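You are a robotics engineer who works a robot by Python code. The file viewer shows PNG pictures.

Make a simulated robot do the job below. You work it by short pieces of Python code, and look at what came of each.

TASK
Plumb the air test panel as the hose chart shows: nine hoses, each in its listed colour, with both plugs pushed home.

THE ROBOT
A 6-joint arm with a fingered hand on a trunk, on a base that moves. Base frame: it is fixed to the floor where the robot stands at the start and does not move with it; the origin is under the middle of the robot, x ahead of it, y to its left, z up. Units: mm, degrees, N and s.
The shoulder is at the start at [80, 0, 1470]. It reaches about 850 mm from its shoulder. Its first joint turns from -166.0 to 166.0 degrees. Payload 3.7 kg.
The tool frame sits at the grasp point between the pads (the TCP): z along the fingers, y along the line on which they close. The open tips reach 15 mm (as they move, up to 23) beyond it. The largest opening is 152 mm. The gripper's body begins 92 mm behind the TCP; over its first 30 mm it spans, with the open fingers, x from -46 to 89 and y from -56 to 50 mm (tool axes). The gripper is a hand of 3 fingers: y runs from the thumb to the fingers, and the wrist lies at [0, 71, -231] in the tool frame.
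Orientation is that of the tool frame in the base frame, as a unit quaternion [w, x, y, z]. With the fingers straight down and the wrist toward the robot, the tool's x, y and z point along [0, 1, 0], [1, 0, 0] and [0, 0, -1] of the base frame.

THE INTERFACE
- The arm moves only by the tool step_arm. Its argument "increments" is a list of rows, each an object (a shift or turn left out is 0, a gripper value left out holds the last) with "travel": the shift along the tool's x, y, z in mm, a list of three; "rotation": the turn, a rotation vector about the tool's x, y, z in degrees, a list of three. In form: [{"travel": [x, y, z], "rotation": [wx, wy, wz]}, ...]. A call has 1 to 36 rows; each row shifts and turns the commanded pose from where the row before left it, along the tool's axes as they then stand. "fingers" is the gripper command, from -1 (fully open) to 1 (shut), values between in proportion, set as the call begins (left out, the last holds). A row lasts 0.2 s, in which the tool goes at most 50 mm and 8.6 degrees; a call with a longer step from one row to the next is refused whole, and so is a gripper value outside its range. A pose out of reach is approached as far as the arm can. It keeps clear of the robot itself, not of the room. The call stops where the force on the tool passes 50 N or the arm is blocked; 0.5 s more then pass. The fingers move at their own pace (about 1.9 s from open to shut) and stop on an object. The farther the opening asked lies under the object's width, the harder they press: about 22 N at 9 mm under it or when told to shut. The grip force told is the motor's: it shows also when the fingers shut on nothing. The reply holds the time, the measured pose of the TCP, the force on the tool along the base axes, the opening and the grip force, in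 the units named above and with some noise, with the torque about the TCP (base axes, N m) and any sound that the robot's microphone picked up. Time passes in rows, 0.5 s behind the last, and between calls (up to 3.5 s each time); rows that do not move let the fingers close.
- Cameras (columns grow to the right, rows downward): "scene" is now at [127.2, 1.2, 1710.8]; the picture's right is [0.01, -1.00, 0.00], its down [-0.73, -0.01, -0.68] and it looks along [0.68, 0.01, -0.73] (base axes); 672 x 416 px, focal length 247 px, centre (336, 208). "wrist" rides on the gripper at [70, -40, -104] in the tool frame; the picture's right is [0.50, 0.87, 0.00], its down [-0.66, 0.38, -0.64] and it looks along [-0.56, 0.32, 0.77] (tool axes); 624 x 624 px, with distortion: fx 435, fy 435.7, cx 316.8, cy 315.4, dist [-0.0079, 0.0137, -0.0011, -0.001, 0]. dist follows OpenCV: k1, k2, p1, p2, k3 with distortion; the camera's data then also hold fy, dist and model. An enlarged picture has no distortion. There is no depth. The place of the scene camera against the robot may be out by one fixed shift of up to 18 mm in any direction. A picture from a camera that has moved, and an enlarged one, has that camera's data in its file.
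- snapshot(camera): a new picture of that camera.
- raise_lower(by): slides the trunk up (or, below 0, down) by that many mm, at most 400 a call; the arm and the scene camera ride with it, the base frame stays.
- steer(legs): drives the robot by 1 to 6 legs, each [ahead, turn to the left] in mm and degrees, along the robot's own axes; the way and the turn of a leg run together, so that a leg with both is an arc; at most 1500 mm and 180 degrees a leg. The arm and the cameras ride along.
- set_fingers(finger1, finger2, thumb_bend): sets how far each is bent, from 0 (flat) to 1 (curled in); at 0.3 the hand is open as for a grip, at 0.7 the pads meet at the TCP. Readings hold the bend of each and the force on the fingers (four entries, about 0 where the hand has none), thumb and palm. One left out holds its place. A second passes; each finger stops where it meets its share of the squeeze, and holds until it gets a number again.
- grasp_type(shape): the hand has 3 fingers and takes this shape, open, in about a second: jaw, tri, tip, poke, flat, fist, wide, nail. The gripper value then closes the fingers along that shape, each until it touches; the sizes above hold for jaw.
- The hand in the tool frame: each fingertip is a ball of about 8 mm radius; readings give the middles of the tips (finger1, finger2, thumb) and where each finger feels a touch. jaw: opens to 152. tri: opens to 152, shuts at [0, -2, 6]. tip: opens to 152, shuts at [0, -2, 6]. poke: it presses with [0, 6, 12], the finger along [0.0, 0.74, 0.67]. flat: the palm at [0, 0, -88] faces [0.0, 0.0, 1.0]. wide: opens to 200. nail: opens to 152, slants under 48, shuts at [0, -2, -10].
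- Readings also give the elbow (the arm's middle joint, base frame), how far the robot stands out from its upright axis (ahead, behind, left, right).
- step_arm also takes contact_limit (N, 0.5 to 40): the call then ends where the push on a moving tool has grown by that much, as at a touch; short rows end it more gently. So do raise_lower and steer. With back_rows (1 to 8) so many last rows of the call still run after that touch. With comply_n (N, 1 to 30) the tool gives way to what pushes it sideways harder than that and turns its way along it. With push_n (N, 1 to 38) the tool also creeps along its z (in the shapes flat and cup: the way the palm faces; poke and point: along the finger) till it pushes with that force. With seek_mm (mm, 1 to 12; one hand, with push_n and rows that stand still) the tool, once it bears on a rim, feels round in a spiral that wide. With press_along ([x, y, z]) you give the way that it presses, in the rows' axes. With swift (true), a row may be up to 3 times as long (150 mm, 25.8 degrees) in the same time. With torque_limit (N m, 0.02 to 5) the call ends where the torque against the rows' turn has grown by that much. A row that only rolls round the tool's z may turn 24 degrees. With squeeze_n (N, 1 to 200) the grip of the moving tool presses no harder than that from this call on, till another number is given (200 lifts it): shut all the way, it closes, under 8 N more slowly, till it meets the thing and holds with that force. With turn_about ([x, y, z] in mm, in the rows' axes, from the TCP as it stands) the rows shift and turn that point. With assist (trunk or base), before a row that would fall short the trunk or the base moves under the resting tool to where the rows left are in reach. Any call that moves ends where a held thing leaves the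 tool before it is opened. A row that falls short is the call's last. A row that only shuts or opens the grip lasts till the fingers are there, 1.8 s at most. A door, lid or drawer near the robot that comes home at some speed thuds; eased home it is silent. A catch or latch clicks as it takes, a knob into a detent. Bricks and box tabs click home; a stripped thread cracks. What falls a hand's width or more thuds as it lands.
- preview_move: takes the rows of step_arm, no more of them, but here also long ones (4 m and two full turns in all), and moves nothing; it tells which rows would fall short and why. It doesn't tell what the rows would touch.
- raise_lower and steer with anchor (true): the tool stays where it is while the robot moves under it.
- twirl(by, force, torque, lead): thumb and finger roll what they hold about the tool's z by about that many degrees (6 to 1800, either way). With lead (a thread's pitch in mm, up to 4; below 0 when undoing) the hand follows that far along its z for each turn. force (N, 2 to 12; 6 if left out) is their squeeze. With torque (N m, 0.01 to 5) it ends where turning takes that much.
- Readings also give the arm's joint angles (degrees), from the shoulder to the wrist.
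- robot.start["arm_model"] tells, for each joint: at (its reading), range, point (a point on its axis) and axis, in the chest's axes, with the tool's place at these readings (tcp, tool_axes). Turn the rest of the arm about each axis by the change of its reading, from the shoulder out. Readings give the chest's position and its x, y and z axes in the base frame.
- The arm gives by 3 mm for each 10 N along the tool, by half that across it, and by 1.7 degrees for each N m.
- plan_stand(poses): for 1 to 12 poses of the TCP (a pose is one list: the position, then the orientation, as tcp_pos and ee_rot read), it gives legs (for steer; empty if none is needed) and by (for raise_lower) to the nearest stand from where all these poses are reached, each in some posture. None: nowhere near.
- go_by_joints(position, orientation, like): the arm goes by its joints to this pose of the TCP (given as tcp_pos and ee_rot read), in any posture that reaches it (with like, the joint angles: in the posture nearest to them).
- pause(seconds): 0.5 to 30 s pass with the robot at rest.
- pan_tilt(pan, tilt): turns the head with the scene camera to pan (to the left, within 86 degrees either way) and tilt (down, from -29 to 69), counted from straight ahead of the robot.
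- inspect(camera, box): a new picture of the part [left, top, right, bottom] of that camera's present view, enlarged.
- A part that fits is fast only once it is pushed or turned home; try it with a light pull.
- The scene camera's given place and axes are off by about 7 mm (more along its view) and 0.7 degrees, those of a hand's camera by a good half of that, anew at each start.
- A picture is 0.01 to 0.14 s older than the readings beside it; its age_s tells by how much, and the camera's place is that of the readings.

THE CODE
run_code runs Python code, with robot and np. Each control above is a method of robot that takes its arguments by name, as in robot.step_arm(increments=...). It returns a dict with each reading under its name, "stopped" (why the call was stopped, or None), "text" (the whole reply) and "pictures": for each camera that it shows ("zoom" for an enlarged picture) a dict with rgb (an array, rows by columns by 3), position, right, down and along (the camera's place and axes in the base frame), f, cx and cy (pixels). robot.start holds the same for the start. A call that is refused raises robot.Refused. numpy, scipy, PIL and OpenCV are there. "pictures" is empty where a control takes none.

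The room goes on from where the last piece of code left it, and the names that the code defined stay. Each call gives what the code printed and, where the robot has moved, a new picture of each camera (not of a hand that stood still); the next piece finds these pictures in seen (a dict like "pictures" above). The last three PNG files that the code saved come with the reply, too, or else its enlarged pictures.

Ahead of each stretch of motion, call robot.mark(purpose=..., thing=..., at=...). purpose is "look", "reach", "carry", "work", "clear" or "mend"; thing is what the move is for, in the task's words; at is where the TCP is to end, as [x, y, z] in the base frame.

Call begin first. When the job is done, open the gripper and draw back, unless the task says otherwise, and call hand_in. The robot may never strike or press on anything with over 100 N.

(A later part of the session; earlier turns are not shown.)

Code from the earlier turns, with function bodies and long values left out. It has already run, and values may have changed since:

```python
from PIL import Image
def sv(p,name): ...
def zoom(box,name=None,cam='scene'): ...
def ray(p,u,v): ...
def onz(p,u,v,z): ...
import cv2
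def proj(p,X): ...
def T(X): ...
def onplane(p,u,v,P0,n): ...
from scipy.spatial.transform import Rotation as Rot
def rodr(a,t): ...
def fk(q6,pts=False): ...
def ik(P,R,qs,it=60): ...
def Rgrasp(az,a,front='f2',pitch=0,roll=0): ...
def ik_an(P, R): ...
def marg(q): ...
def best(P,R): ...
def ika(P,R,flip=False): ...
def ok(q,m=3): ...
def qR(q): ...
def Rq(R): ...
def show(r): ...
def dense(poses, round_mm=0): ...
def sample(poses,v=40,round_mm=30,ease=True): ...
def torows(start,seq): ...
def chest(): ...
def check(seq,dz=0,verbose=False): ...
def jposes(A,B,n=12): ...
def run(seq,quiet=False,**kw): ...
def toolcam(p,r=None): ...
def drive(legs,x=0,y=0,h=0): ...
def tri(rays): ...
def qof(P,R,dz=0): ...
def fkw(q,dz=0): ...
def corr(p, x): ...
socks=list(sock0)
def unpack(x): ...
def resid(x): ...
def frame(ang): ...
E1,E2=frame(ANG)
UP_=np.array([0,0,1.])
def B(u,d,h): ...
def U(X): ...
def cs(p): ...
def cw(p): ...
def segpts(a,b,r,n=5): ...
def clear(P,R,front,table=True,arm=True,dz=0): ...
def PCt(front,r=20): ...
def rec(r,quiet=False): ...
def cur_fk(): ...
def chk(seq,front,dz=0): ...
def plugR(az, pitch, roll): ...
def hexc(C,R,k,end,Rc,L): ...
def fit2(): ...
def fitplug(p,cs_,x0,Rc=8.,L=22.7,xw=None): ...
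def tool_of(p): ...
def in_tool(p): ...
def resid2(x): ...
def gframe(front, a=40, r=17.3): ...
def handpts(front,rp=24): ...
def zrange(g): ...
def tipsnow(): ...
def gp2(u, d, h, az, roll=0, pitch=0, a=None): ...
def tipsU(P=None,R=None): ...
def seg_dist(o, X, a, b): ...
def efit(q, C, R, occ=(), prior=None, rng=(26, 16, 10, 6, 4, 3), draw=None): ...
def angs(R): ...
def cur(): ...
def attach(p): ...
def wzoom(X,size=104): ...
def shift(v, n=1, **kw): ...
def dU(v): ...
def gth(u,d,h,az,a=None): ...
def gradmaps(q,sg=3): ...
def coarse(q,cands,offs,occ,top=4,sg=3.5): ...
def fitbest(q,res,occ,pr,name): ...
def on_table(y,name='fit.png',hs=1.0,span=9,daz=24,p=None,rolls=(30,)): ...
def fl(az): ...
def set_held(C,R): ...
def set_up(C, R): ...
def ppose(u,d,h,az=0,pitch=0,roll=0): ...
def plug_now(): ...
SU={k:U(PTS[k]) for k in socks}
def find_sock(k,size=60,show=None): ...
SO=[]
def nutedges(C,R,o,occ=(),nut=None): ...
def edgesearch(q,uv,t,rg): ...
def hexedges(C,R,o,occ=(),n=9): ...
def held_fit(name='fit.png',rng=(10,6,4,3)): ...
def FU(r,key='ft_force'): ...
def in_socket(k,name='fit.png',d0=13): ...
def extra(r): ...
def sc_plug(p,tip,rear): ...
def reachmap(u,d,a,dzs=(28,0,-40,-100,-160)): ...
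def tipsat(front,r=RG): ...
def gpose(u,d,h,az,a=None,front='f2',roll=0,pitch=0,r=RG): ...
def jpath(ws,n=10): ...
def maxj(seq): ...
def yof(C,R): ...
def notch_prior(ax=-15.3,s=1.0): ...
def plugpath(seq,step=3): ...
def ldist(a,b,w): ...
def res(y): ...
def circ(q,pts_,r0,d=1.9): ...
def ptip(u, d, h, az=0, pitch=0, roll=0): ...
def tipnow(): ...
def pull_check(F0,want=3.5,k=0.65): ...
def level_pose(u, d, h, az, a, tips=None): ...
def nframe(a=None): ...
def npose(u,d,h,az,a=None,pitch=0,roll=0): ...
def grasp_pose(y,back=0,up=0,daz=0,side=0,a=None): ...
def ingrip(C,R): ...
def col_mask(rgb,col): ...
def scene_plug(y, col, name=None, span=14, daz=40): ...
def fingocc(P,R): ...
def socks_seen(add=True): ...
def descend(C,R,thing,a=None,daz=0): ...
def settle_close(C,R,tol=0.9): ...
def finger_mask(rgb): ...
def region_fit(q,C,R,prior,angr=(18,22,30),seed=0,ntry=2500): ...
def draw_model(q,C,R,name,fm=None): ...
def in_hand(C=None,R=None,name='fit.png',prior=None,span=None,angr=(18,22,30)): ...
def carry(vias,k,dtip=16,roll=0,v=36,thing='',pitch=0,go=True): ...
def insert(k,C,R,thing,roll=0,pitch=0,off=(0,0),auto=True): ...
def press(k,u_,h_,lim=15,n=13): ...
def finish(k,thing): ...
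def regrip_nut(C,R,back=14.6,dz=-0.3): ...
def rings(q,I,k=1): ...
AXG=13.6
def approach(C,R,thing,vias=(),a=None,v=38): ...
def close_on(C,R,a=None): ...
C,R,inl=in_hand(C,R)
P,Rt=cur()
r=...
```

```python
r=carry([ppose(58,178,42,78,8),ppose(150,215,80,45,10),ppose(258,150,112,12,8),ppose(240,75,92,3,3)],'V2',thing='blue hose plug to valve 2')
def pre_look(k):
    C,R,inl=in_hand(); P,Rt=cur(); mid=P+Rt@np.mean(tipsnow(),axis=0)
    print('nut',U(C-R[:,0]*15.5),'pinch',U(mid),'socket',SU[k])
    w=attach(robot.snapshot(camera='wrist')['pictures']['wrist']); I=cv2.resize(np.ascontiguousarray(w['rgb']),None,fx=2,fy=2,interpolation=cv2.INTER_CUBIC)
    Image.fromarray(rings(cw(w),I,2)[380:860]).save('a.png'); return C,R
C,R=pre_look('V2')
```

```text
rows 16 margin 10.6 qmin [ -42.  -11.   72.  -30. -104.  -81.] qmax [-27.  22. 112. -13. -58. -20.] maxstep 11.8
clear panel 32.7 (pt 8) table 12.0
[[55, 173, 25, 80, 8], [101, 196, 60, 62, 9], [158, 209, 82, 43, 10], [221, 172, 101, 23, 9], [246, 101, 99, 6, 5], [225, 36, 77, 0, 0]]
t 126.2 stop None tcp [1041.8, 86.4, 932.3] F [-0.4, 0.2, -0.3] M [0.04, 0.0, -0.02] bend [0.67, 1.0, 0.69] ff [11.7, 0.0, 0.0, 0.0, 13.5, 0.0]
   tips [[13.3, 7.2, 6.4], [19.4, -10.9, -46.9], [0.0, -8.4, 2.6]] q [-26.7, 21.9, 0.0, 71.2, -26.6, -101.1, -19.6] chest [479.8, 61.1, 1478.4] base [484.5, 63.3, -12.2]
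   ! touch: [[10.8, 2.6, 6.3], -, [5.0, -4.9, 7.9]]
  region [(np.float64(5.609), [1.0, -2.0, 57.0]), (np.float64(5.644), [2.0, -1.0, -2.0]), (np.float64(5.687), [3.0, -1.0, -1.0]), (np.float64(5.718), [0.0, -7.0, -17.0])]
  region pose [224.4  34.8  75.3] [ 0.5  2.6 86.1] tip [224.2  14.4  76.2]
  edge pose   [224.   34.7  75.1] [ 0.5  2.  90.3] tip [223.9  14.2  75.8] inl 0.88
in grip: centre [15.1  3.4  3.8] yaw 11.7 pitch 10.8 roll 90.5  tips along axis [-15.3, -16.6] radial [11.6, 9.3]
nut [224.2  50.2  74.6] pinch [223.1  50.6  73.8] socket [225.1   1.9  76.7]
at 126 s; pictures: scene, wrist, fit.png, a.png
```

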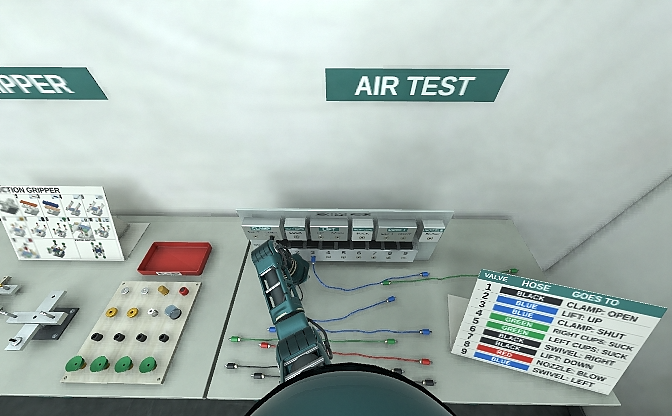

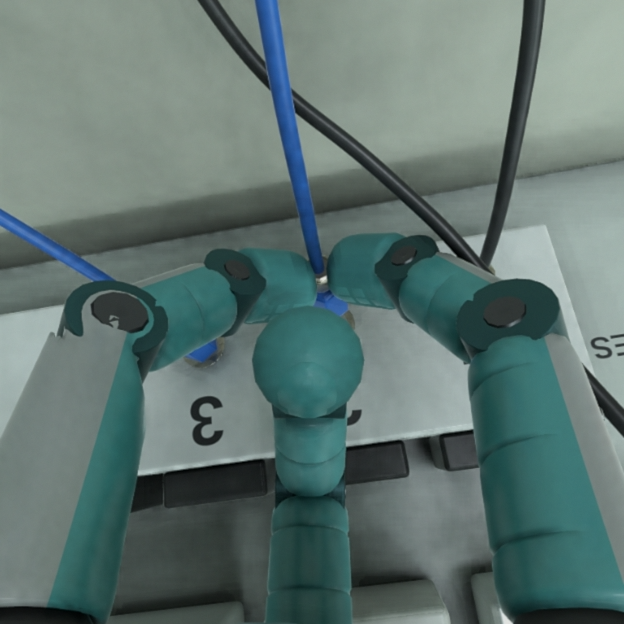

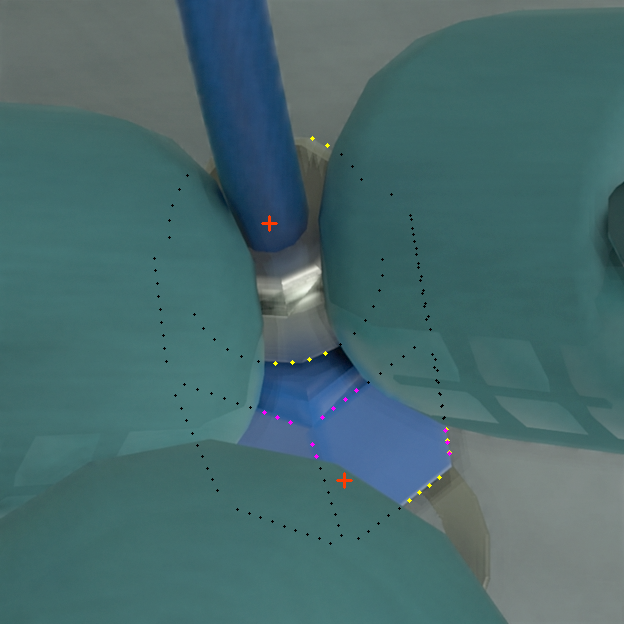

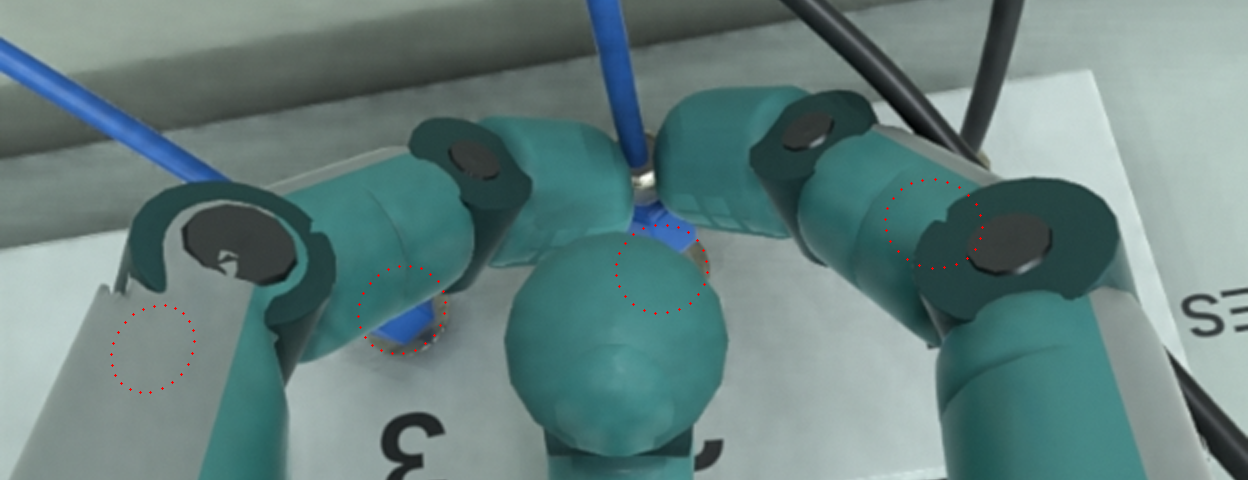

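```python
def nutnow(): C,R=plug_now(); return U(C-R[:,0]*15.5)
def press(k,u_,h_,lim=17,n=14):
    t=nutnow(); P,Rt=cur(); du,dh=np.clip([u_-t[0],h_-0.3-t[2]],-2.5,2.5); print('nut',t,'corr %.1f %.1f'%(du,dh))
    seq=[(P+dU((min(1,i/2)*du,-1.5*i+0.7,min(1,i/2)*dh)),Rt) for i in range(1,n+1)]
    r=run(seq,contact_limit=lim,quiet=True); print('pressed: F',FU(r),'nut',nutnow(),'heard',r.get('heard'),'ff',r['finger forces'])
    return 'snap' in str(r.get('heard'))
okk=insert('V2',C,R,'push blue plug home in valve 2')
if okk: finish('V2','blue plug in valve 2')
p=zoom([215,200,465,390],'s.png')
```

```text
end clearance (np.float64(7.9220890278197444), 8) [-24.9  27.4  63.  -25.9 -99.6 -20.4]
STOPPED stopped in row 11: the force on the tool changed by as much as was asked; the commanded pose now lies on the row's line, as far along as the tool got
fed: F [ 0.   2.4 -0.9] tip [224.7  -0.9  75.9] socket [225.1   1.9  76.7] None
nut [224.8  35.1  76.1] corr 0.4 0.3
STOPPED stopped in row 14: the force on the tool changed by as much as was asked; the commanded pose now lies on the row's line, as far along as the tool got
pressed: F [-0.4  6.8  1. ] nut [225.9  27.4  76.8] heard snap ff [13.7, 0.0, 0.0, 0.1, 12.4, 0.1]
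pull [ 0.3 -1.8 -0.2] ff [11.7, 0.0, 0.0, 0.0, 11.6, 0.0] tips [[214.5, 28.6, 77.4], [233.3, 29.8, 80.7]] None
[[19.3, 9.9, 7.2], [19.4, -10.9, -46.9], [-0.1, -19.6, 0.5]] None
in socket [224.7  11.4  75.4] [ 0.3  1.1 29.5] inl 0.92 sc 0.67 pin at face [-0.5  0.  -1.1]
at 135 s; pictures: scene, wrist, a.png, s.png
```

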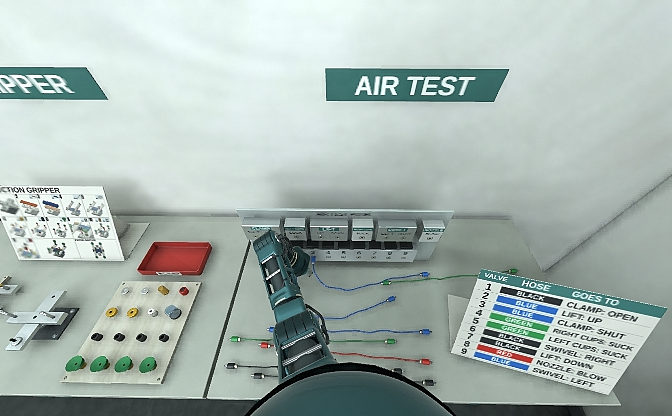

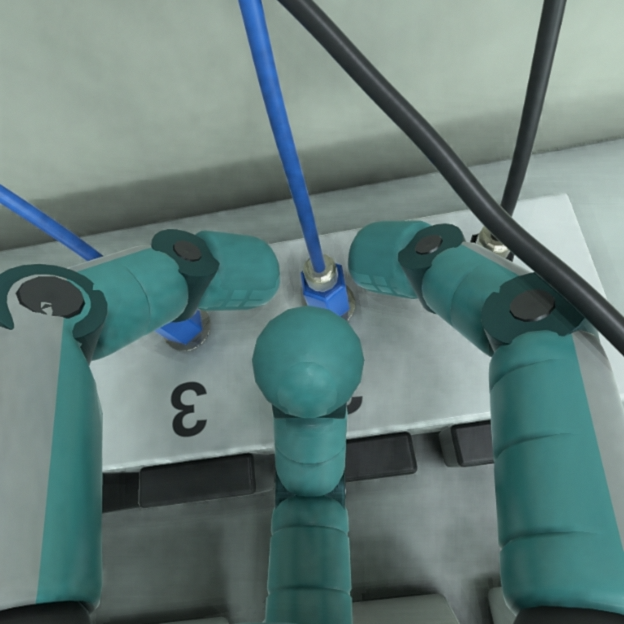

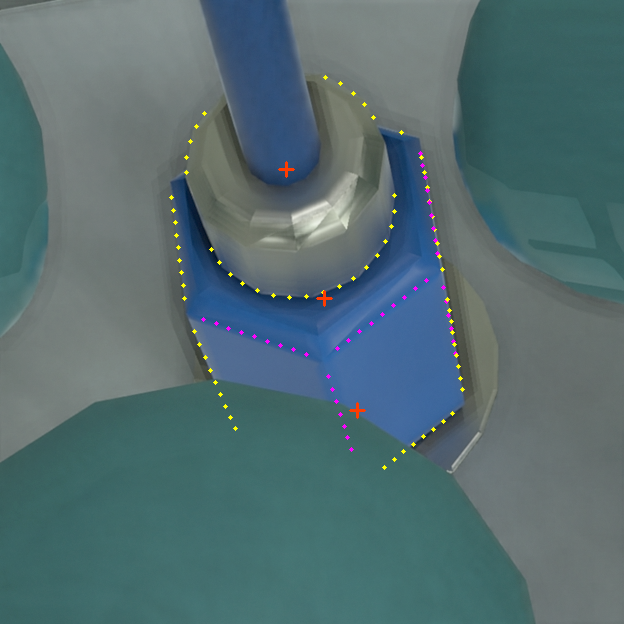

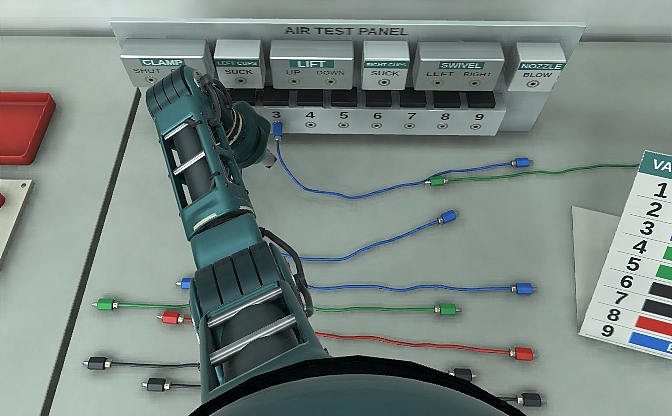

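```python
p=zoom([365,250,455,306],'s.png'); PB=p
yBR=scene_plug([697,30,-84],'blue',daz=14); yDL=scene_plug([549,65,90],'green',daz=14); yCR=scene_plug([560,125,-60],'blue',daz=20)
for a in (40,46):
  print('a',a)
  for az in (-84,-75,-65,-55,-45):
    g=grasp_pose([yBR[0],yBR[1],az],a=a); print(' BR',az,clear(*g,'f2',arm=False)[0],zrange(g))
  for az in (90,80,70,60,50):
    g=grasp_pose([yDL[0],yDL[1],az],a=a); print(' DL',az,clear(*g,'f2',arm=False)[0],zrange(g))
q=cs(p)
I=np.ascontiguousarray(p['rgb']).copy()
for u in range(500,781,20):
    for d in range(0,141,20):
        a_=proj(q,B(u,d,2)); cv2.circle(I,(int(a_[0]),int(a_[1])),2 if (u%100==0 or d==100) else 1,(255,0,0),-1)
Image.fromarray(I).save('s.png')
```

```text
scene plug [698.2  28.8 -84. ] score 1.01
scene plug [547.4  64.6  96. ] score 1.03
scene plug [559.  125.1 -68. ] score 1.03
a 40
 BR -84 (np.float64(-26.990034146845574), 98) (-180, -90)
 BR -75 (np.float64(-5.5121102581287005), 98) (-190, -60)
 BR -65 (np.float64(14.662322690350607), 21) (-200, -30)
 BR -55 (np.float64(26.75389869909278), 18) (-230, -20)
 BR -45 (np.float64(16.97950894014833), 34) (-250, 0)
 DL 90 (np.float64(-13.031946948198538), 87) None
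 DL 80 (np.float64(3.9950248982720495), 87) (-250, -160)
 DL 70 (np.float64(15.940563196895205), 99) (-250, -70)
 DL 60 (np.float64(22.72353067887758), 99) (-250, -10)
 DL 50 (np.float64(33.930047384499204), 99) (-250, 0)
a 46
 BR -84 (np.float64(-22.66644366816604), 98) (-190, -90)
 BR -75 (np.float64(2.1137322228548783), 98) (-210, -50)
 BR -65 (np.float64(17.84440921444486), 21) (-230, -30)
 BR -55 (np.float64(29.47857164105391), 31) (-250, -10)
 BR -45 (np.float64(17.44458987976168), 34) (-250, 0)
 DL 90 (np.float64(-11.987491606463436), 86) None
 DL 80 (np.float64(1.0770692751351305), 98) (-250, -190)
 DL 70 (np.float64(2.0065118062373983), 98) (-250, -110)
 DL 60 (np.float64(15.78326690592587), 98) (-250, -40)
 DL 50 (np.float64(28.143931188187267), 99) (-250, 0)
at 135 s; pictures: s.png
```

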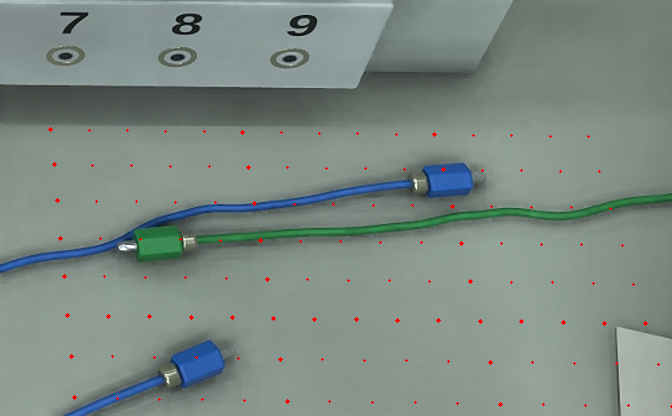

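```python
A0=43
def close_on(C,R,a=None):
    P,Rt=cur(); c,G=nframe(a); f=R[:,0].copy(); f[2]=0; f/=np.linalg.norm(f)
    want=C-f*AXG-UP_*0.3; az=angs(R)[0]; g=npose(*U(want),az,a)
    print('trim',U(want)-U(P+Rt@c))
    r=run(sample([cur(),g],v=5,ease=False),quiet=True); P,Rt=cur(); print(FU(r),tipsU().round(1).tolist(),'err',U(P+Rt@c)-U(want))
    for i,(f1,th) in enumerate(((0.755,0.67),(0.76,0.675))):
        r=rec(robot.set_fingers(finger1=f1,thumb_bend=th),quiet=True); print(FU(r,'mean force'),r['finger forces'],r['bend'],r['fingertips'],'dist %.1f'%np.linalg.norm(np.subtract(*tipsnow())))
        if min(r['finger forces'][0],r['finger forces'][4])>10: break
    C,R,inl=in_hand(C,R@Rot.from_euler('ZYX',[7,-5,0],degrees=True).as_matrix()); P,Rt=cur(); print('pinch mid in plug frame',R.T@(P+Rt@np.mean(tipsnow(),axis=0)-C))
    set_held(C,R); set_up(C,R); return C,R,inl
def approach(y,thing,vias=(),a=None,v=42,joint=True,go=True):
    g=grasp_pose(y,back=3,up=3.0,a=a); hv=grasp_pose(y,12,34,a=a); vias=list(vias)
    ws=[cur()]+vias[:1]+(jpath(vias+[hv])[1:] if joint else vias[1:]+[hv])+[g]
    seq=sample(ws,v=v,round_mm=16)
    okk=chk(seq,'f2'); print([U(s_[0]).round().astype(int).tolist() for s_ in seq[::3]])
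    if not(okk and go): return None
    robot.mark(purpose='reach',thing=thing,at=[float(x) for x in g[0]])
    r=run(seq,quiet=True); print(FU(r),tipsU().round(1).tolist())
    if r['stopped']: return None
    C,R,p=on_table(y,span=5,daz=12,hs=1.0,rolls=(20,30,40)); ingrip(C,R); return C,R
def exit_pose(du=0,dist=45):
    P,Rt=cur(); return (P-Rt[:,2]*dist+dU((du,8,0)),Rt)
out=approach(yCR,'second blue hose, free plug',[exit_pose(15),npose(400,130,130,-30)],go=False)
```

```text
rows 13 margin 4.4 qmin [ -25.   -1.   71.  -33. -111.  -26.] qmax [  7.  25. 110. -26. -93.  11.] maxstep 11.6
clear panel 22.2 (pt 8) table 3.1
[[233, 38, 95], [323, 83, 121], [423, 125, 122], [503, 126, 71], [546, 133, 20]]
at 135 s; pictures: none, as the robot has not moved
```

```python
out=approach(yCR,'second blue hose, free plug',[exit_pose(15),npose(400,130,130,-30)])
if out: C,R,inl=close_on(*out)
p=zoom([215,200,465,390],'s.png')
```

```text
rows 13 margin 4.4 qmin [ -25.   -1.   71.  -33. -111.  -26.] qmax [  7.  25. 110. -26. -93.  11.] maxstep 11.6
clear panel 22.2 (pt 8) table 3.1
[[233, 38, 95], [323, 83, 121], [423, 125, 122], [503, 126, 71], [546, 133, 20]]
[ 0.4 -0.1 -0.6] [[532.7, 118.1, 8.1], [546.1, 151.0, 10.7]]
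plug [558.2 127.4   7.8] [-67.5   0.   30.1] inliers 0.94 score 0.79
in grip: centre [15.6 -1.2 -3.9] yaw 0.5 pitch 0.0 roll 30.3  tips along axis [-19.9, -20.1] radial [18.4, 17.4]
trim [ 2.4  0.4 -4.2]
[ 0.3 -1.3  2.8] [[533.6, 119.3, 7.4], [548.8, 152.8, 8.6]] err [0.  1.5 2.1]
[ 0.1 -0.1  0.7] [6.1, 0.0, 0.0, 0.0, 5.3, 0.0] [0.65, 1.0, 0.68] [[14.8, 8.8, 6.0], [19.4, -10.9, -46.9], [0.3, -7.0, -1.0]] dist 22.6
[0.  0.  0.6] [8.3, 0.1, 0.0, 0.0, 8.8, 0.1] [0.69, 1.0, 0.67] [[11.5, 6.2, 4.3], [19.4, -10.9, -46.9], [0.4, -9.5, 0.0]] dist 19.7
  region [(np.float64(6.426), [-4.0, 3.0, -48.0]), (np.float64(6.428), [-3.0, 3.0, 12.0]), (np.float64(6.431), [-3.0, 4.0, 14.0]), (np.float64(6.432), [-3.0, 4.0, 14.0])]
  region pose [559.1 129.5   9.2] [-66.    3.5 -17.7] tip [577.8 121.2  10.4]
  edge pose   [559.1 129.9   9.4] [-67.8   4.1 -18.7] tip [578.  122.2  10.9] inl 0.87
in grip: centre [14.  -1.1  1.3] yaw -0.4 pitch 4.3 roll -18.5  tips along axis [-16.0, -15.2] radial [10.5, 9.4]
pinch mid in plug frame [-15.6   0.1   1.6]
at 140 s; pictures: scene, wrist, fit.png, s.png
```

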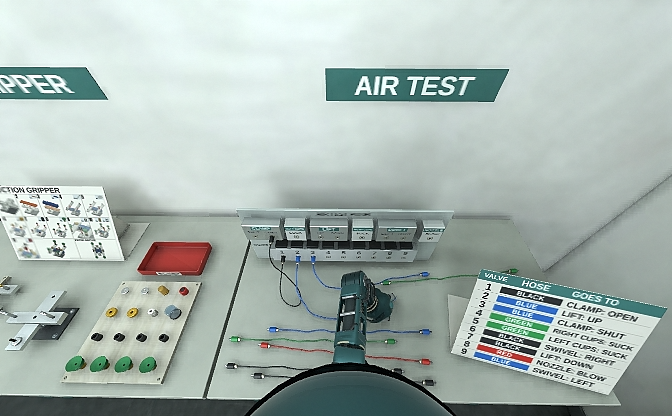

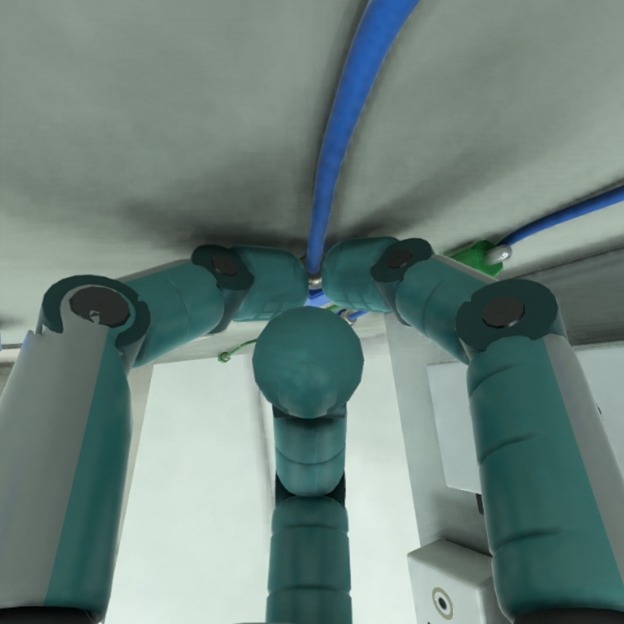

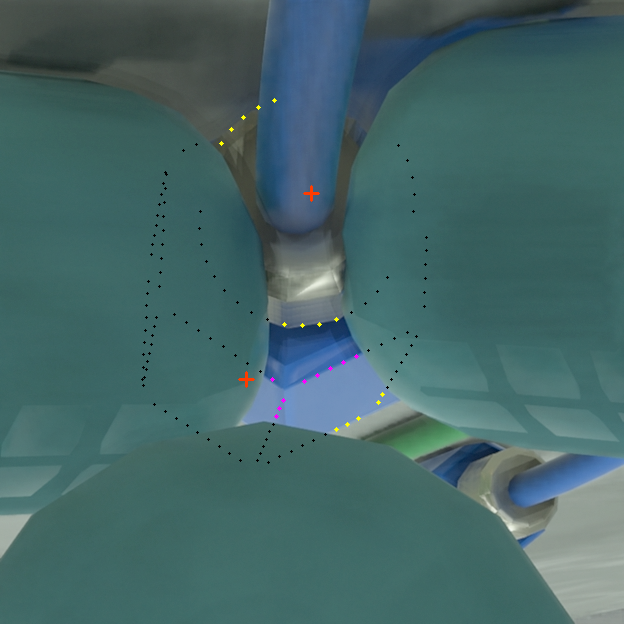

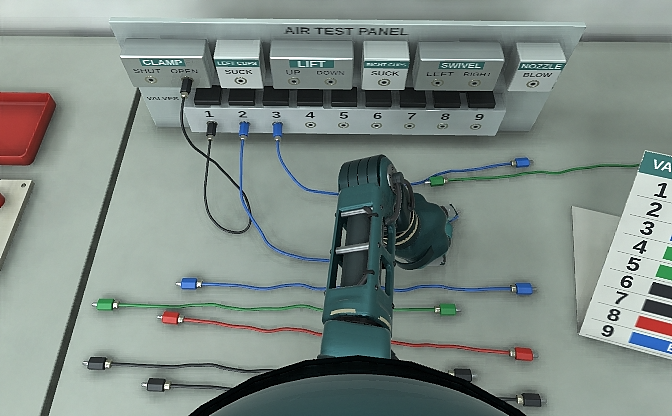

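```python
r=rec(robot.set_fingers(thumb_bend=0.69),quiet=True); print(FU(r,'mean force'),r['finger forces'],r['bend'],r['fingertips'],'dist %.1f'%np.linalg.norm(np.subtract(*tipsnow())))
C,R,inl=in_hand(C,R); P,Rt=cur(); print('pinch mid in plug frame',R.T@(P+Rt@np.mean(tipsnow(),axis=0)-C)); set_held(C,R); set_up(C,R)
for k in socks:
    if k[0]!='V': print(k,SU[k])
for k,p_,c_ in SO:
    if k[0]!='V': print(k,U(onplane(cw(p_),*c_,B(0,1.9,0),E2)))
```

```text
[0.1 0.1 0.1] [10.9, 0.0, 0.1, 0.0, 11.1, 0.0] [0.66, 1.0, 0.73] [[14.7, 9.1, 6.4], [19.4, -10.9, -46.9], [-0.1, -4.1, 2.9]] dist 20.1
  region [(np.float64(6.693), [20.0, -12.0, -10.0]), (np.float64(6.702), [20.0, -12.0, -9.0]), (np.float64(6.703), [20.0, -12.0, -10.0]), (np.float64(6.708), [20.0, -12.0, -9.0])]
  region pose [555.6 119.7  10.2] [-44.6   9.1 -29.1] tip [569.9 105.3  13.4]
  edge pose   [556.1 119.6  10.2] [-44.4   9.2 -30.3] tip [570.3 105.1  13.5] inl 0.85
in grip: centre [15.1  9.5  2.3] yaw 23.1 pitch 9.5 roll -30.2  tips along axis [-14.4, -17.2] radial [10.8, 9.4]
pinch mid in plug frame [-15.8   0.2   1.7]
SHUT [ 97.1   1.9 202. ]
OPEN [154.6   1.9 201.8]
LCUP [232.8   1.9 202. ]
UP [313.3   1.9 202. ]
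DOWN [368.6   1.9 202. ]
RCUP [448.7   1.9 202. ]
SWL [528.5   1.9 202. ]
SWR [583.7   1.9 202. ]
BLOW [671.4   1.9 202. ]
OPEN [152.6   1.9 201.7]
UP [312.8   1.9 201.6]
at 141 s; pictures: scene, wrist, fit.png
```

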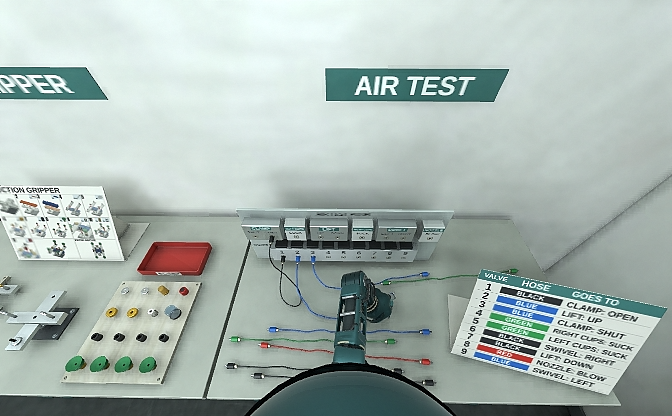

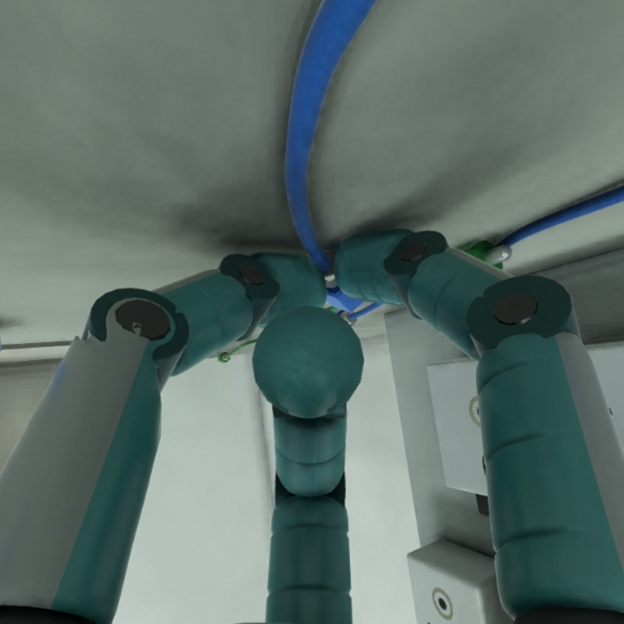

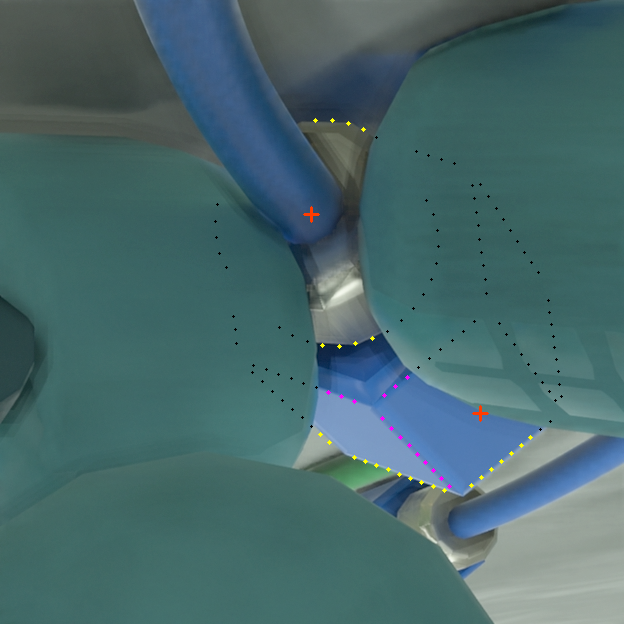

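```python
SU['UP']=np.array([313.3,1.9,201.5])
for ro in (0,10,20): print(ro,qof(*ptip(313,16,201.5,roll=ro)),clear(*ptip(313,-8.3,201.5,roll=ro),'f2')[0])
vias=jpath([ppose(548,122,48,-42,9),ppose(325,75,195,-3,5,15)],6)
r=carry(vias,'UP',roll=12,thing='blue hose plug to LIFT UP',go=False)
```

```text
0 [ -18.3   20.9  100.5  -36.2 -125.3  -33.3] (np.float64(14.197514868836578), 8)
10 [ -12.7   19.8  104.2  -24.7 -125.4  -32.6] (np.float64(13.760958247241525), 8)
20 [  -6.8   18.9  105.9  -12.5 -124.7  -31.5] (np.float64(13.663791315282538), 8)
rows 12 margin -10.3 qmin [ -12.    7.   75.  -30. -125.  -32.] qmax [  7.  20. 113. -20. -95.   8.] maxstep 7.6
clear panel 38.0 (pt 8) table 10.7
[[553, 120, 23, -44, 9], [494, 91, 85, -33, 7], [410, 70, 139, -19, 5], [325, 65, 195, -3, 4]]
at 141 s; pictures: none, as the robot has not moved
```

```python
for ro in range(-60,91,15): print(ro,qof(*ptip(313,16,201.5,roll=ro)),qof(*ptip(313,-8,201.5,roll=ro))[4].round(),clear(*ptip(313,-8.3,201.5,roll=ro),'f2')[0])
```

```text
Traceback (most recent call last):
  File "code112", line 1, in <module>
    for ro in range(-60,91,15): print(ro,qof(*ptip(313,16,201.5,roll=ro)),qof(*ptip(313,-8,201.5,roll=ro))[4].round(),clear(*ptip(313,-8.3,201.5,roll=ro),'f2')[0])
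                                                                          ~~~~~~~~~~~~~~~~~~~~~~~~~~~~~~~~^^^
TypeError: 'NoneType' object is not subscriptable
at 141 s; pictures: none, as the robot has not moved
```

```python
for ro in range(-45,91,15): print(ro,qof(*ptip(313,16,201.5,roll=ro)),qof(*ptip(313,-8,201.5,roll=ro)),clear(*ptip(313,-8.3,201.5,roll=ro),'f2')[0])
```

```text
-45 [ -35.    29.2   62.   -73.1 -123.6  -22.6] [ -33.3   33.9   53.6  -71.2 -120.9  -19. ] (np.float64(13.663791315282538), 8)
-30 [ -31.2   25.4   79.3  -63.8 -123.6  -29.1] [ -29.6   29.2   72.6  -62.3 -121.   -27. ] (np.float64(13.765452560540318), 8)
-15 [ -25.6   22.8   91.8  -51.4 -124.4  -32.5] [ -24.2   26.4   85.7  -50.1 -121.9  -31.1] (np.float64(14.365244582826598), 8)
0 [ -18.3   20.9  100.5  -36.2 -125.3  -33.3] [ -17.3   24.5   94.6  -35.2 -122.9  -32.5] (np.float64(14.197514868836578), 8)
15 [  -9.8   19.3  105.3  -18.7 -125.2  -32.1] [  -9.2   22.9   99.4  -18.1 -122.8  -31.7] (np.float64(13.663791315282538), 8)
30 [  -0.7   18.   105.8   -0.3 -123.1  -30.5] [  -0.7   21.6   99.9   -0.3 -120.9  -30.5] (np.float64(13.663791315282424), 8)
45 [   7.8   17.   102.1   16.9 -119.3  -30.5] [   7.4   20.7   96.2   16.6 -117.1  -30.8] (np.float64(13.663791315282538), 8)
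60 [  15.    16.7   94.3   32.1 -114.8  -33. ] [  14.1   20.6   88.3   31.6 -112.5  -33.5] (np.float64(13.663791315282651), 8)
75 [  20.2   17.5   82.7   45.3 -110.6  -38.3] [  19.1   21.6   76.3   44.8 -108.2  -39.2] (np.float64(13.663791315282765), 8)
90 [  23.4   19.9   66.8   56.8 -107.5  -46.2] [  22.1   24.7   59.1   56.4 -104.8  -48.1] (np.float64(13.663791315282651), 8)
at 141 s; pictures: none, as the robot has not moved
```

```python
def qb(g,back): return qof(g[0]+E2*back,g[1])
for k in ('SHUT','UP','DOWN','RCUP','SWR','BLOW'):
    s=''
    for yaw,tilt in ((0,40),(11,34),(23,33)):
        g=npose(SU[k][0],52,201.5,-yaw,a=tilt); s+=' | '+' '.join('%5.0f'%(qb(g,b)[4] if qb(g,b) is not None else np.nan) for b in (0,40,80,120))
    print('%-5s'%k,s)
```

```text
SHUT   |  -113  -108  -102   -93 |  -120  -114  -106   nan |  -123  -116  -104   nan
UP     |  -109  -105  -101   -97 |  -120  -116  -111  -105 |  -126  -121  -116  -110
DOWN   |  -106  -103   -99   -95 |  -117  -113  -109  -104 |  -123  -119  -115  -109
RCUP   |  -101   -98   -95   -91 |  -112  -109  -105  -100 |  -118  -115  -111  -105
SWR    |   -93   -90   -86   -81 |  -102   -99   -95   -89 |  -108  -105  -101   -95
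BLOW   |   -86   -82   -77   -70 |   -94   -91   -85   -77 |  -100   -96   -91   -83
at 141 s; pictures: none, as the robot has not moved
```

```python
import inspect as _i
np.set_printoptions(precision=2,suppress=True,linewidth=160)
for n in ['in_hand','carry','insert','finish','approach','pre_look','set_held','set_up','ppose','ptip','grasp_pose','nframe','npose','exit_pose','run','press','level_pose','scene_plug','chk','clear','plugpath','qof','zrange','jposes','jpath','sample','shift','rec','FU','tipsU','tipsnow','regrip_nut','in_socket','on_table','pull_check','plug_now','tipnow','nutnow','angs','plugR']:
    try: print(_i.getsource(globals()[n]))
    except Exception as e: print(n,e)
```

```text
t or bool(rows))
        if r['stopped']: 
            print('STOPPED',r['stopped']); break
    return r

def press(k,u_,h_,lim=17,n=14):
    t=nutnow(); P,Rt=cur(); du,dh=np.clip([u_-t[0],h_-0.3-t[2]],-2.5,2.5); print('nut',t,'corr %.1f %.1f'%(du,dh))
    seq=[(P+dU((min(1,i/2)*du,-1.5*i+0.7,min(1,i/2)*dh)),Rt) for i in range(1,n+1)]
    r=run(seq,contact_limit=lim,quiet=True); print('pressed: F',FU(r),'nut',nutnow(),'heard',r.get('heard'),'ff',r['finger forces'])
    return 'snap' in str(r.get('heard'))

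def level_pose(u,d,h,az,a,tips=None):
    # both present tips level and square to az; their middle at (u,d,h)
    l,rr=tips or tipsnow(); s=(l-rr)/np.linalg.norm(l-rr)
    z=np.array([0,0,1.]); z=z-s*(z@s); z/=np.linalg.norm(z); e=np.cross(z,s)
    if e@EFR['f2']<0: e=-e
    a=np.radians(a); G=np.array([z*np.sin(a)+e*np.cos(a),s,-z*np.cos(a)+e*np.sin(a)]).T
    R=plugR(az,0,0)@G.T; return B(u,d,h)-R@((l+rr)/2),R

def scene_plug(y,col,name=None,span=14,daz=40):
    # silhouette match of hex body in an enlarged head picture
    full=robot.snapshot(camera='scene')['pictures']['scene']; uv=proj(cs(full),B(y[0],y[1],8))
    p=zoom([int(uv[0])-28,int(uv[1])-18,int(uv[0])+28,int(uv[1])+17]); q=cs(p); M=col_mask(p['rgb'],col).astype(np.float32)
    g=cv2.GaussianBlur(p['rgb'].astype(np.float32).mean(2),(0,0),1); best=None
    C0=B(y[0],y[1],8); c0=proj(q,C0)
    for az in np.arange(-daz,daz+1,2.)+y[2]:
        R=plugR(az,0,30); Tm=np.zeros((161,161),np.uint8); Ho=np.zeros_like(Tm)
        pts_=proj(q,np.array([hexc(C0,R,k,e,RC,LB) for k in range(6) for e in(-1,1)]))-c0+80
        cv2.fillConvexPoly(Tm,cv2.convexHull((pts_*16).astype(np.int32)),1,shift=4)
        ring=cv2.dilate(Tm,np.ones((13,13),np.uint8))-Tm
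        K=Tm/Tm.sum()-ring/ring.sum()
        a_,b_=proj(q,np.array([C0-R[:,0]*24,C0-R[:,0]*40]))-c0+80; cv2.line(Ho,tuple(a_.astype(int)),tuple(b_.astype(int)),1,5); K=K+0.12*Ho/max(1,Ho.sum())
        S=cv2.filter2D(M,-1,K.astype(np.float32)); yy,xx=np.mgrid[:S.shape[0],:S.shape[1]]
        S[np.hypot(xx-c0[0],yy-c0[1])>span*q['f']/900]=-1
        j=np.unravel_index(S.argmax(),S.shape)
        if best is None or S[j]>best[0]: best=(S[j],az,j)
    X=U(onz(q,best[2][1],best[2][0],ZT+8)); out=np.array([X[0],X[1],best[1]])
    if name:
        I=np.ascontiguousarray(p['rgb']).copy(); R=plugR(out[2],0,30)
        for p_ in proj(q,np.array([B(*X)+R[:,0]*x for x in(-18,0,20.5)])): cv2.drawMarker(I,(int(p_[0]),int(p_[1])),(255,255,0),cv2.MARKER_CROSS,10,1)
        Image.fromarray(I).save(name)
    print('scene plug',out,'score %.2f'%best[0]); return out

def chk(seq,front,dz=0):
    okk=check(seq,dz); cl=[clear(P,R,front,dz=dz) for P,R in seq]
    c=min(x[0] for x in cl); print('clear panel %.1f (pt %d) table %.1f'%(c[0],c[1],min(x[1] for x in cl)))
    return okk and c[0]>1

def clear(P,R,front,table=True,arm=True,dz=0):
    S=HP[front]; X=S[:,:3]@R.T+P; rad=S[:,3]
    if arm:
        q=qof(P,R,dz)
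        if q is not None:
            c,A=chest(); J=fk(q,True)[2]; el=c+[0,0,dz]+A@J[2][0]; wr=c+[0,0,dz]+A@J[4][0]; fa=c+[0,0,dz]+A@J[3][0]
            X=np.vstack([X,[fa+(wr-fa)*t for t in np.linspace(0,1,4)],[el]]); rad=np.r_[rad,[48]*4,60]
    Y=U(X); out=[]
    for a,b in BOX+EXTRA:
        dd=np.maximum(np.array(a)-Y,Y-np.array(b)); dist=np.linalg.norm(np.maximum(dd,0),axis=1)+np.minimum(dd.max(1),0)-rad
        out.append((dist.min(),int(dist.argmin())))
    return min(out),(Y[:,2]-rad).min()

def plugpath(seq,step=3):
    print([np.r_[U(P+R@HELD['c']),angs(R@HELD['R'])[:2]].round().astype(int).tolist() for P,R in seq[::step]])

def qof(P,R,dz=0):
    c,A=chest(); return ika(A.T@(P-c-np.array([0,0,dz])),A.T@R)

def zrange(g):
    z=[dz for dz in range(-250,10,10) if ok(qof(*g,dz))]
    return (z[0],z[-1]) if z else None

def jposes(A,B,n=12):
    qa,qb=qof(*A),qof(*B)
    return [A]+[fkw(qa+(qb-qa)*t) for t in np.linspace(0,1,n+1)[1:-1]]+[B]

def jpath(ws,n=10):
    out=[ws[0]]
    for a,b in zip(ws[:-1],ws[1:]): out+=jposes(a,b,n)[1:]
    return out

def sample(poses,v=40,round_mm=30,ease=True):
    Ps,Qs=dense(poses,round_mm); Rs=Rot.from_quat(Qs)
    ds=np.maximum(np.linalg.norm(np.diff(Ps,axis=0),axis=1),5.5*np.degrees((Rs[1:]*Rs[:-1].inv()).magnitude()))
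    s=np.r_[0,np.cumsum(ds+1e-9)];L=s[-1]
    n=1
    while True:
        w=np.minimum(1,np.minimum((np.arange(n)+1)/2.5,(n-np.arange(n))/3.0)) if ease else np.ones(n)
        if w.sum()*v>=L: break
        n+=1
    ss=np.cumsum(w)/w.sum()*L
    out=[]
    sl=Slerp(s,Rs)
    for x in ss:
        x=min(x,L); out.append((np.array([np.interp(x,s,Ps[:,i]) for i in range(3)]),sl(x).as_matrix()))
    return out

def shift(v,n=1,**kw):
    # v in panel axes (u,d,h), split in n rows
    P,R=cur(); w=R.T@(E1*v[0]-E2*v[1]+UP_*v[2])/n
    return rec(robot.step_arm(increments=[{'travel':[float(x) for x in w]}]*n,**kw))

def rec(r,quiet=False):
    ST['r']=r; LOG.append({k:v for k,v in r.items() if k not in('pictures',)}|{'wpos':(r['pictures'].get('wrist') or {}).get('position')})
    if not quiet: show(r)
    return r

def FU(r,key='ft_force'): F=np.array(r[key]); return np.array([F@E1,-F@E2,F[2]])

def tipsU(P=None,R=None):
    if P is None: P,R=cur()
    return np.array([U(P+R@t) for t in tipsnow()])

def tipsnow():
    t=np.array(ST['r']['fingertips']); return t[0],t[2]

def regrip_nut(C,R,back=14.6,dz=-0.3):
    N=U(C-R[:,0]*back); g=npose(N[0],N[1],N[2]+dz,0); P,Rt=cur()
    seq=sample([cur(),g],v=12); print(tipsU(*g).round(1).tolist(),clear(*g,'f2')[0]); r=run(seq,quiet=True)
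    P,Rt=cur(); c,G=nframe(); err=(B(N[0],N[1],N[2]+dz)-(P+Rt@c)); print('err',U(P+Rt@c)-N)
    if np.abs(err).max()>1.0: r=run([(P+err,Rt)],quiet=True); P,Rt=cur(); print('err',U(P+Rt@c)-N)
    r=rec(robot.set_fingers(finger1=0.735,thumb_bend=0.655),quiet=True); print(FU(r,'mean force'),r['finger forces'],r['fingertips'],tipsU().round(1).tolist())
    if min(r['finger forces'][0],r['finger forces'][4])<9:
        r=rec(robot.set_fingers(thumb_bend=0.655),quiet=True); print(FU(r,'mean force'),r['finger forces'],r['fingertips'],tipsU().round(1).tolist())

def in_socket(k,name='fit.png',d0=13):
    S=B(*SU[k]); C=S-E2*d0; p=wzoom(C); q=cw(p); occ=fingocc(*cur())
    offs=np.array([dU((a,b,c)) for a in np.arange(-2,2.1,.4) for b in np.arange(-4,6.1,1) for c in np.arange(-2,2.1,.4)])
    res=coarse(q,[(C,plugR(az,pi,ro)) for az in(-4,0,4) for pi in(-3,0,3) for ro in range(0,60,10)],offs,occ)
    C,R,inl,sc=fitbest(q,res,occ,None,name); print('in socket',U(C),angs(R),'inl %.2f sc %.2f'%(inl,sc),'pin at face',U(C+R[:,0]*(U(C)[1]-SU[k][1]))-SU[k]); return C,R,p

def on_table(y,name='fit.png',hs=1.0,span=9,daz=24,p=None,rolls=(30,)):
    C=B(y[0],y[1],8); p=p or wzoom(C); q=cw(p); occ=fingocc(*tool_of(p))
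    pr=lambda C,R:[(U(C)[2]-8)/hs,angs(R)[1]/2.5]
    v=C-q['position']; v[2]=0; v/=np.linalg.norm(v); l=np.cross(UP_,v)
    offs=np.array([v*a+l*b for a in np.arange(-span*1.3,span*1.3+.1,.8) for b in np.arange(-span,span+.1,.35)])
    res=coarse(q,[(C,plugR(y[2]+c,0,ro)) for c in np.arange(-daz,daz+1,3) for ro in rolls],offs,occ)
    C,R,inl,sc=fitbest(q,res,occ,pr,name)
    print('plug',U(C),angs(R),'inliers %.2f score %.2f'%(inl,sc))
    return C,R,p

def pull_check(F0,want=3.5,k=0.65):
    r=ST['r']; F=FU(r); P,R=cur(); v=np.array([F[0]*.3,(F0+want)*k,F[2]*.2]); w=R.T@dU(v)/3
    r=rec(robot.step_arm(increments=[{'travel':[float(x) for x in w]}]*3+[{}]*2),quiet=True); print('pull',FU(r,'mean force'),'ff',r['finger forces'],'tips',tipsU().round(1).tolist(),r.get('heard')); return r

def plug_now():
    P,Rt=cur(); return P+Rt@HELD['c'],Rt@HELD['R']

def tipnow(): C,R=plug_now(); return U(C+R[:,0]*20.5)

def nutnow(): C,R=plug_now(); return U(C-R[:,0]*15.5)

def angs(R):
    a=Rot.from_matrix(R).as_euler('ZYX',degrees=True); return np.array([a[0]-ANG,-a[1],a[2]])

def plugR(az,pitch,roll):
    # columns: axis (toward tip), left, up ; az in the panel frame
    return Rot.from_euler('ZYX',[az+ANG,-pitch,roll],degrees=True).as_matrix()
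at 141 s; pictures: none, as the robot has not moved
```

```python
zoom([215,200,465,390],'s.png')
r=robot.snapshot(camera='wrist'); 
from PIL import Image
Image.fromarray(r['pictures']['wrist']['rgb']).save('w.png')
```

```text
at 141 s; pictures: s.png, w.png
```

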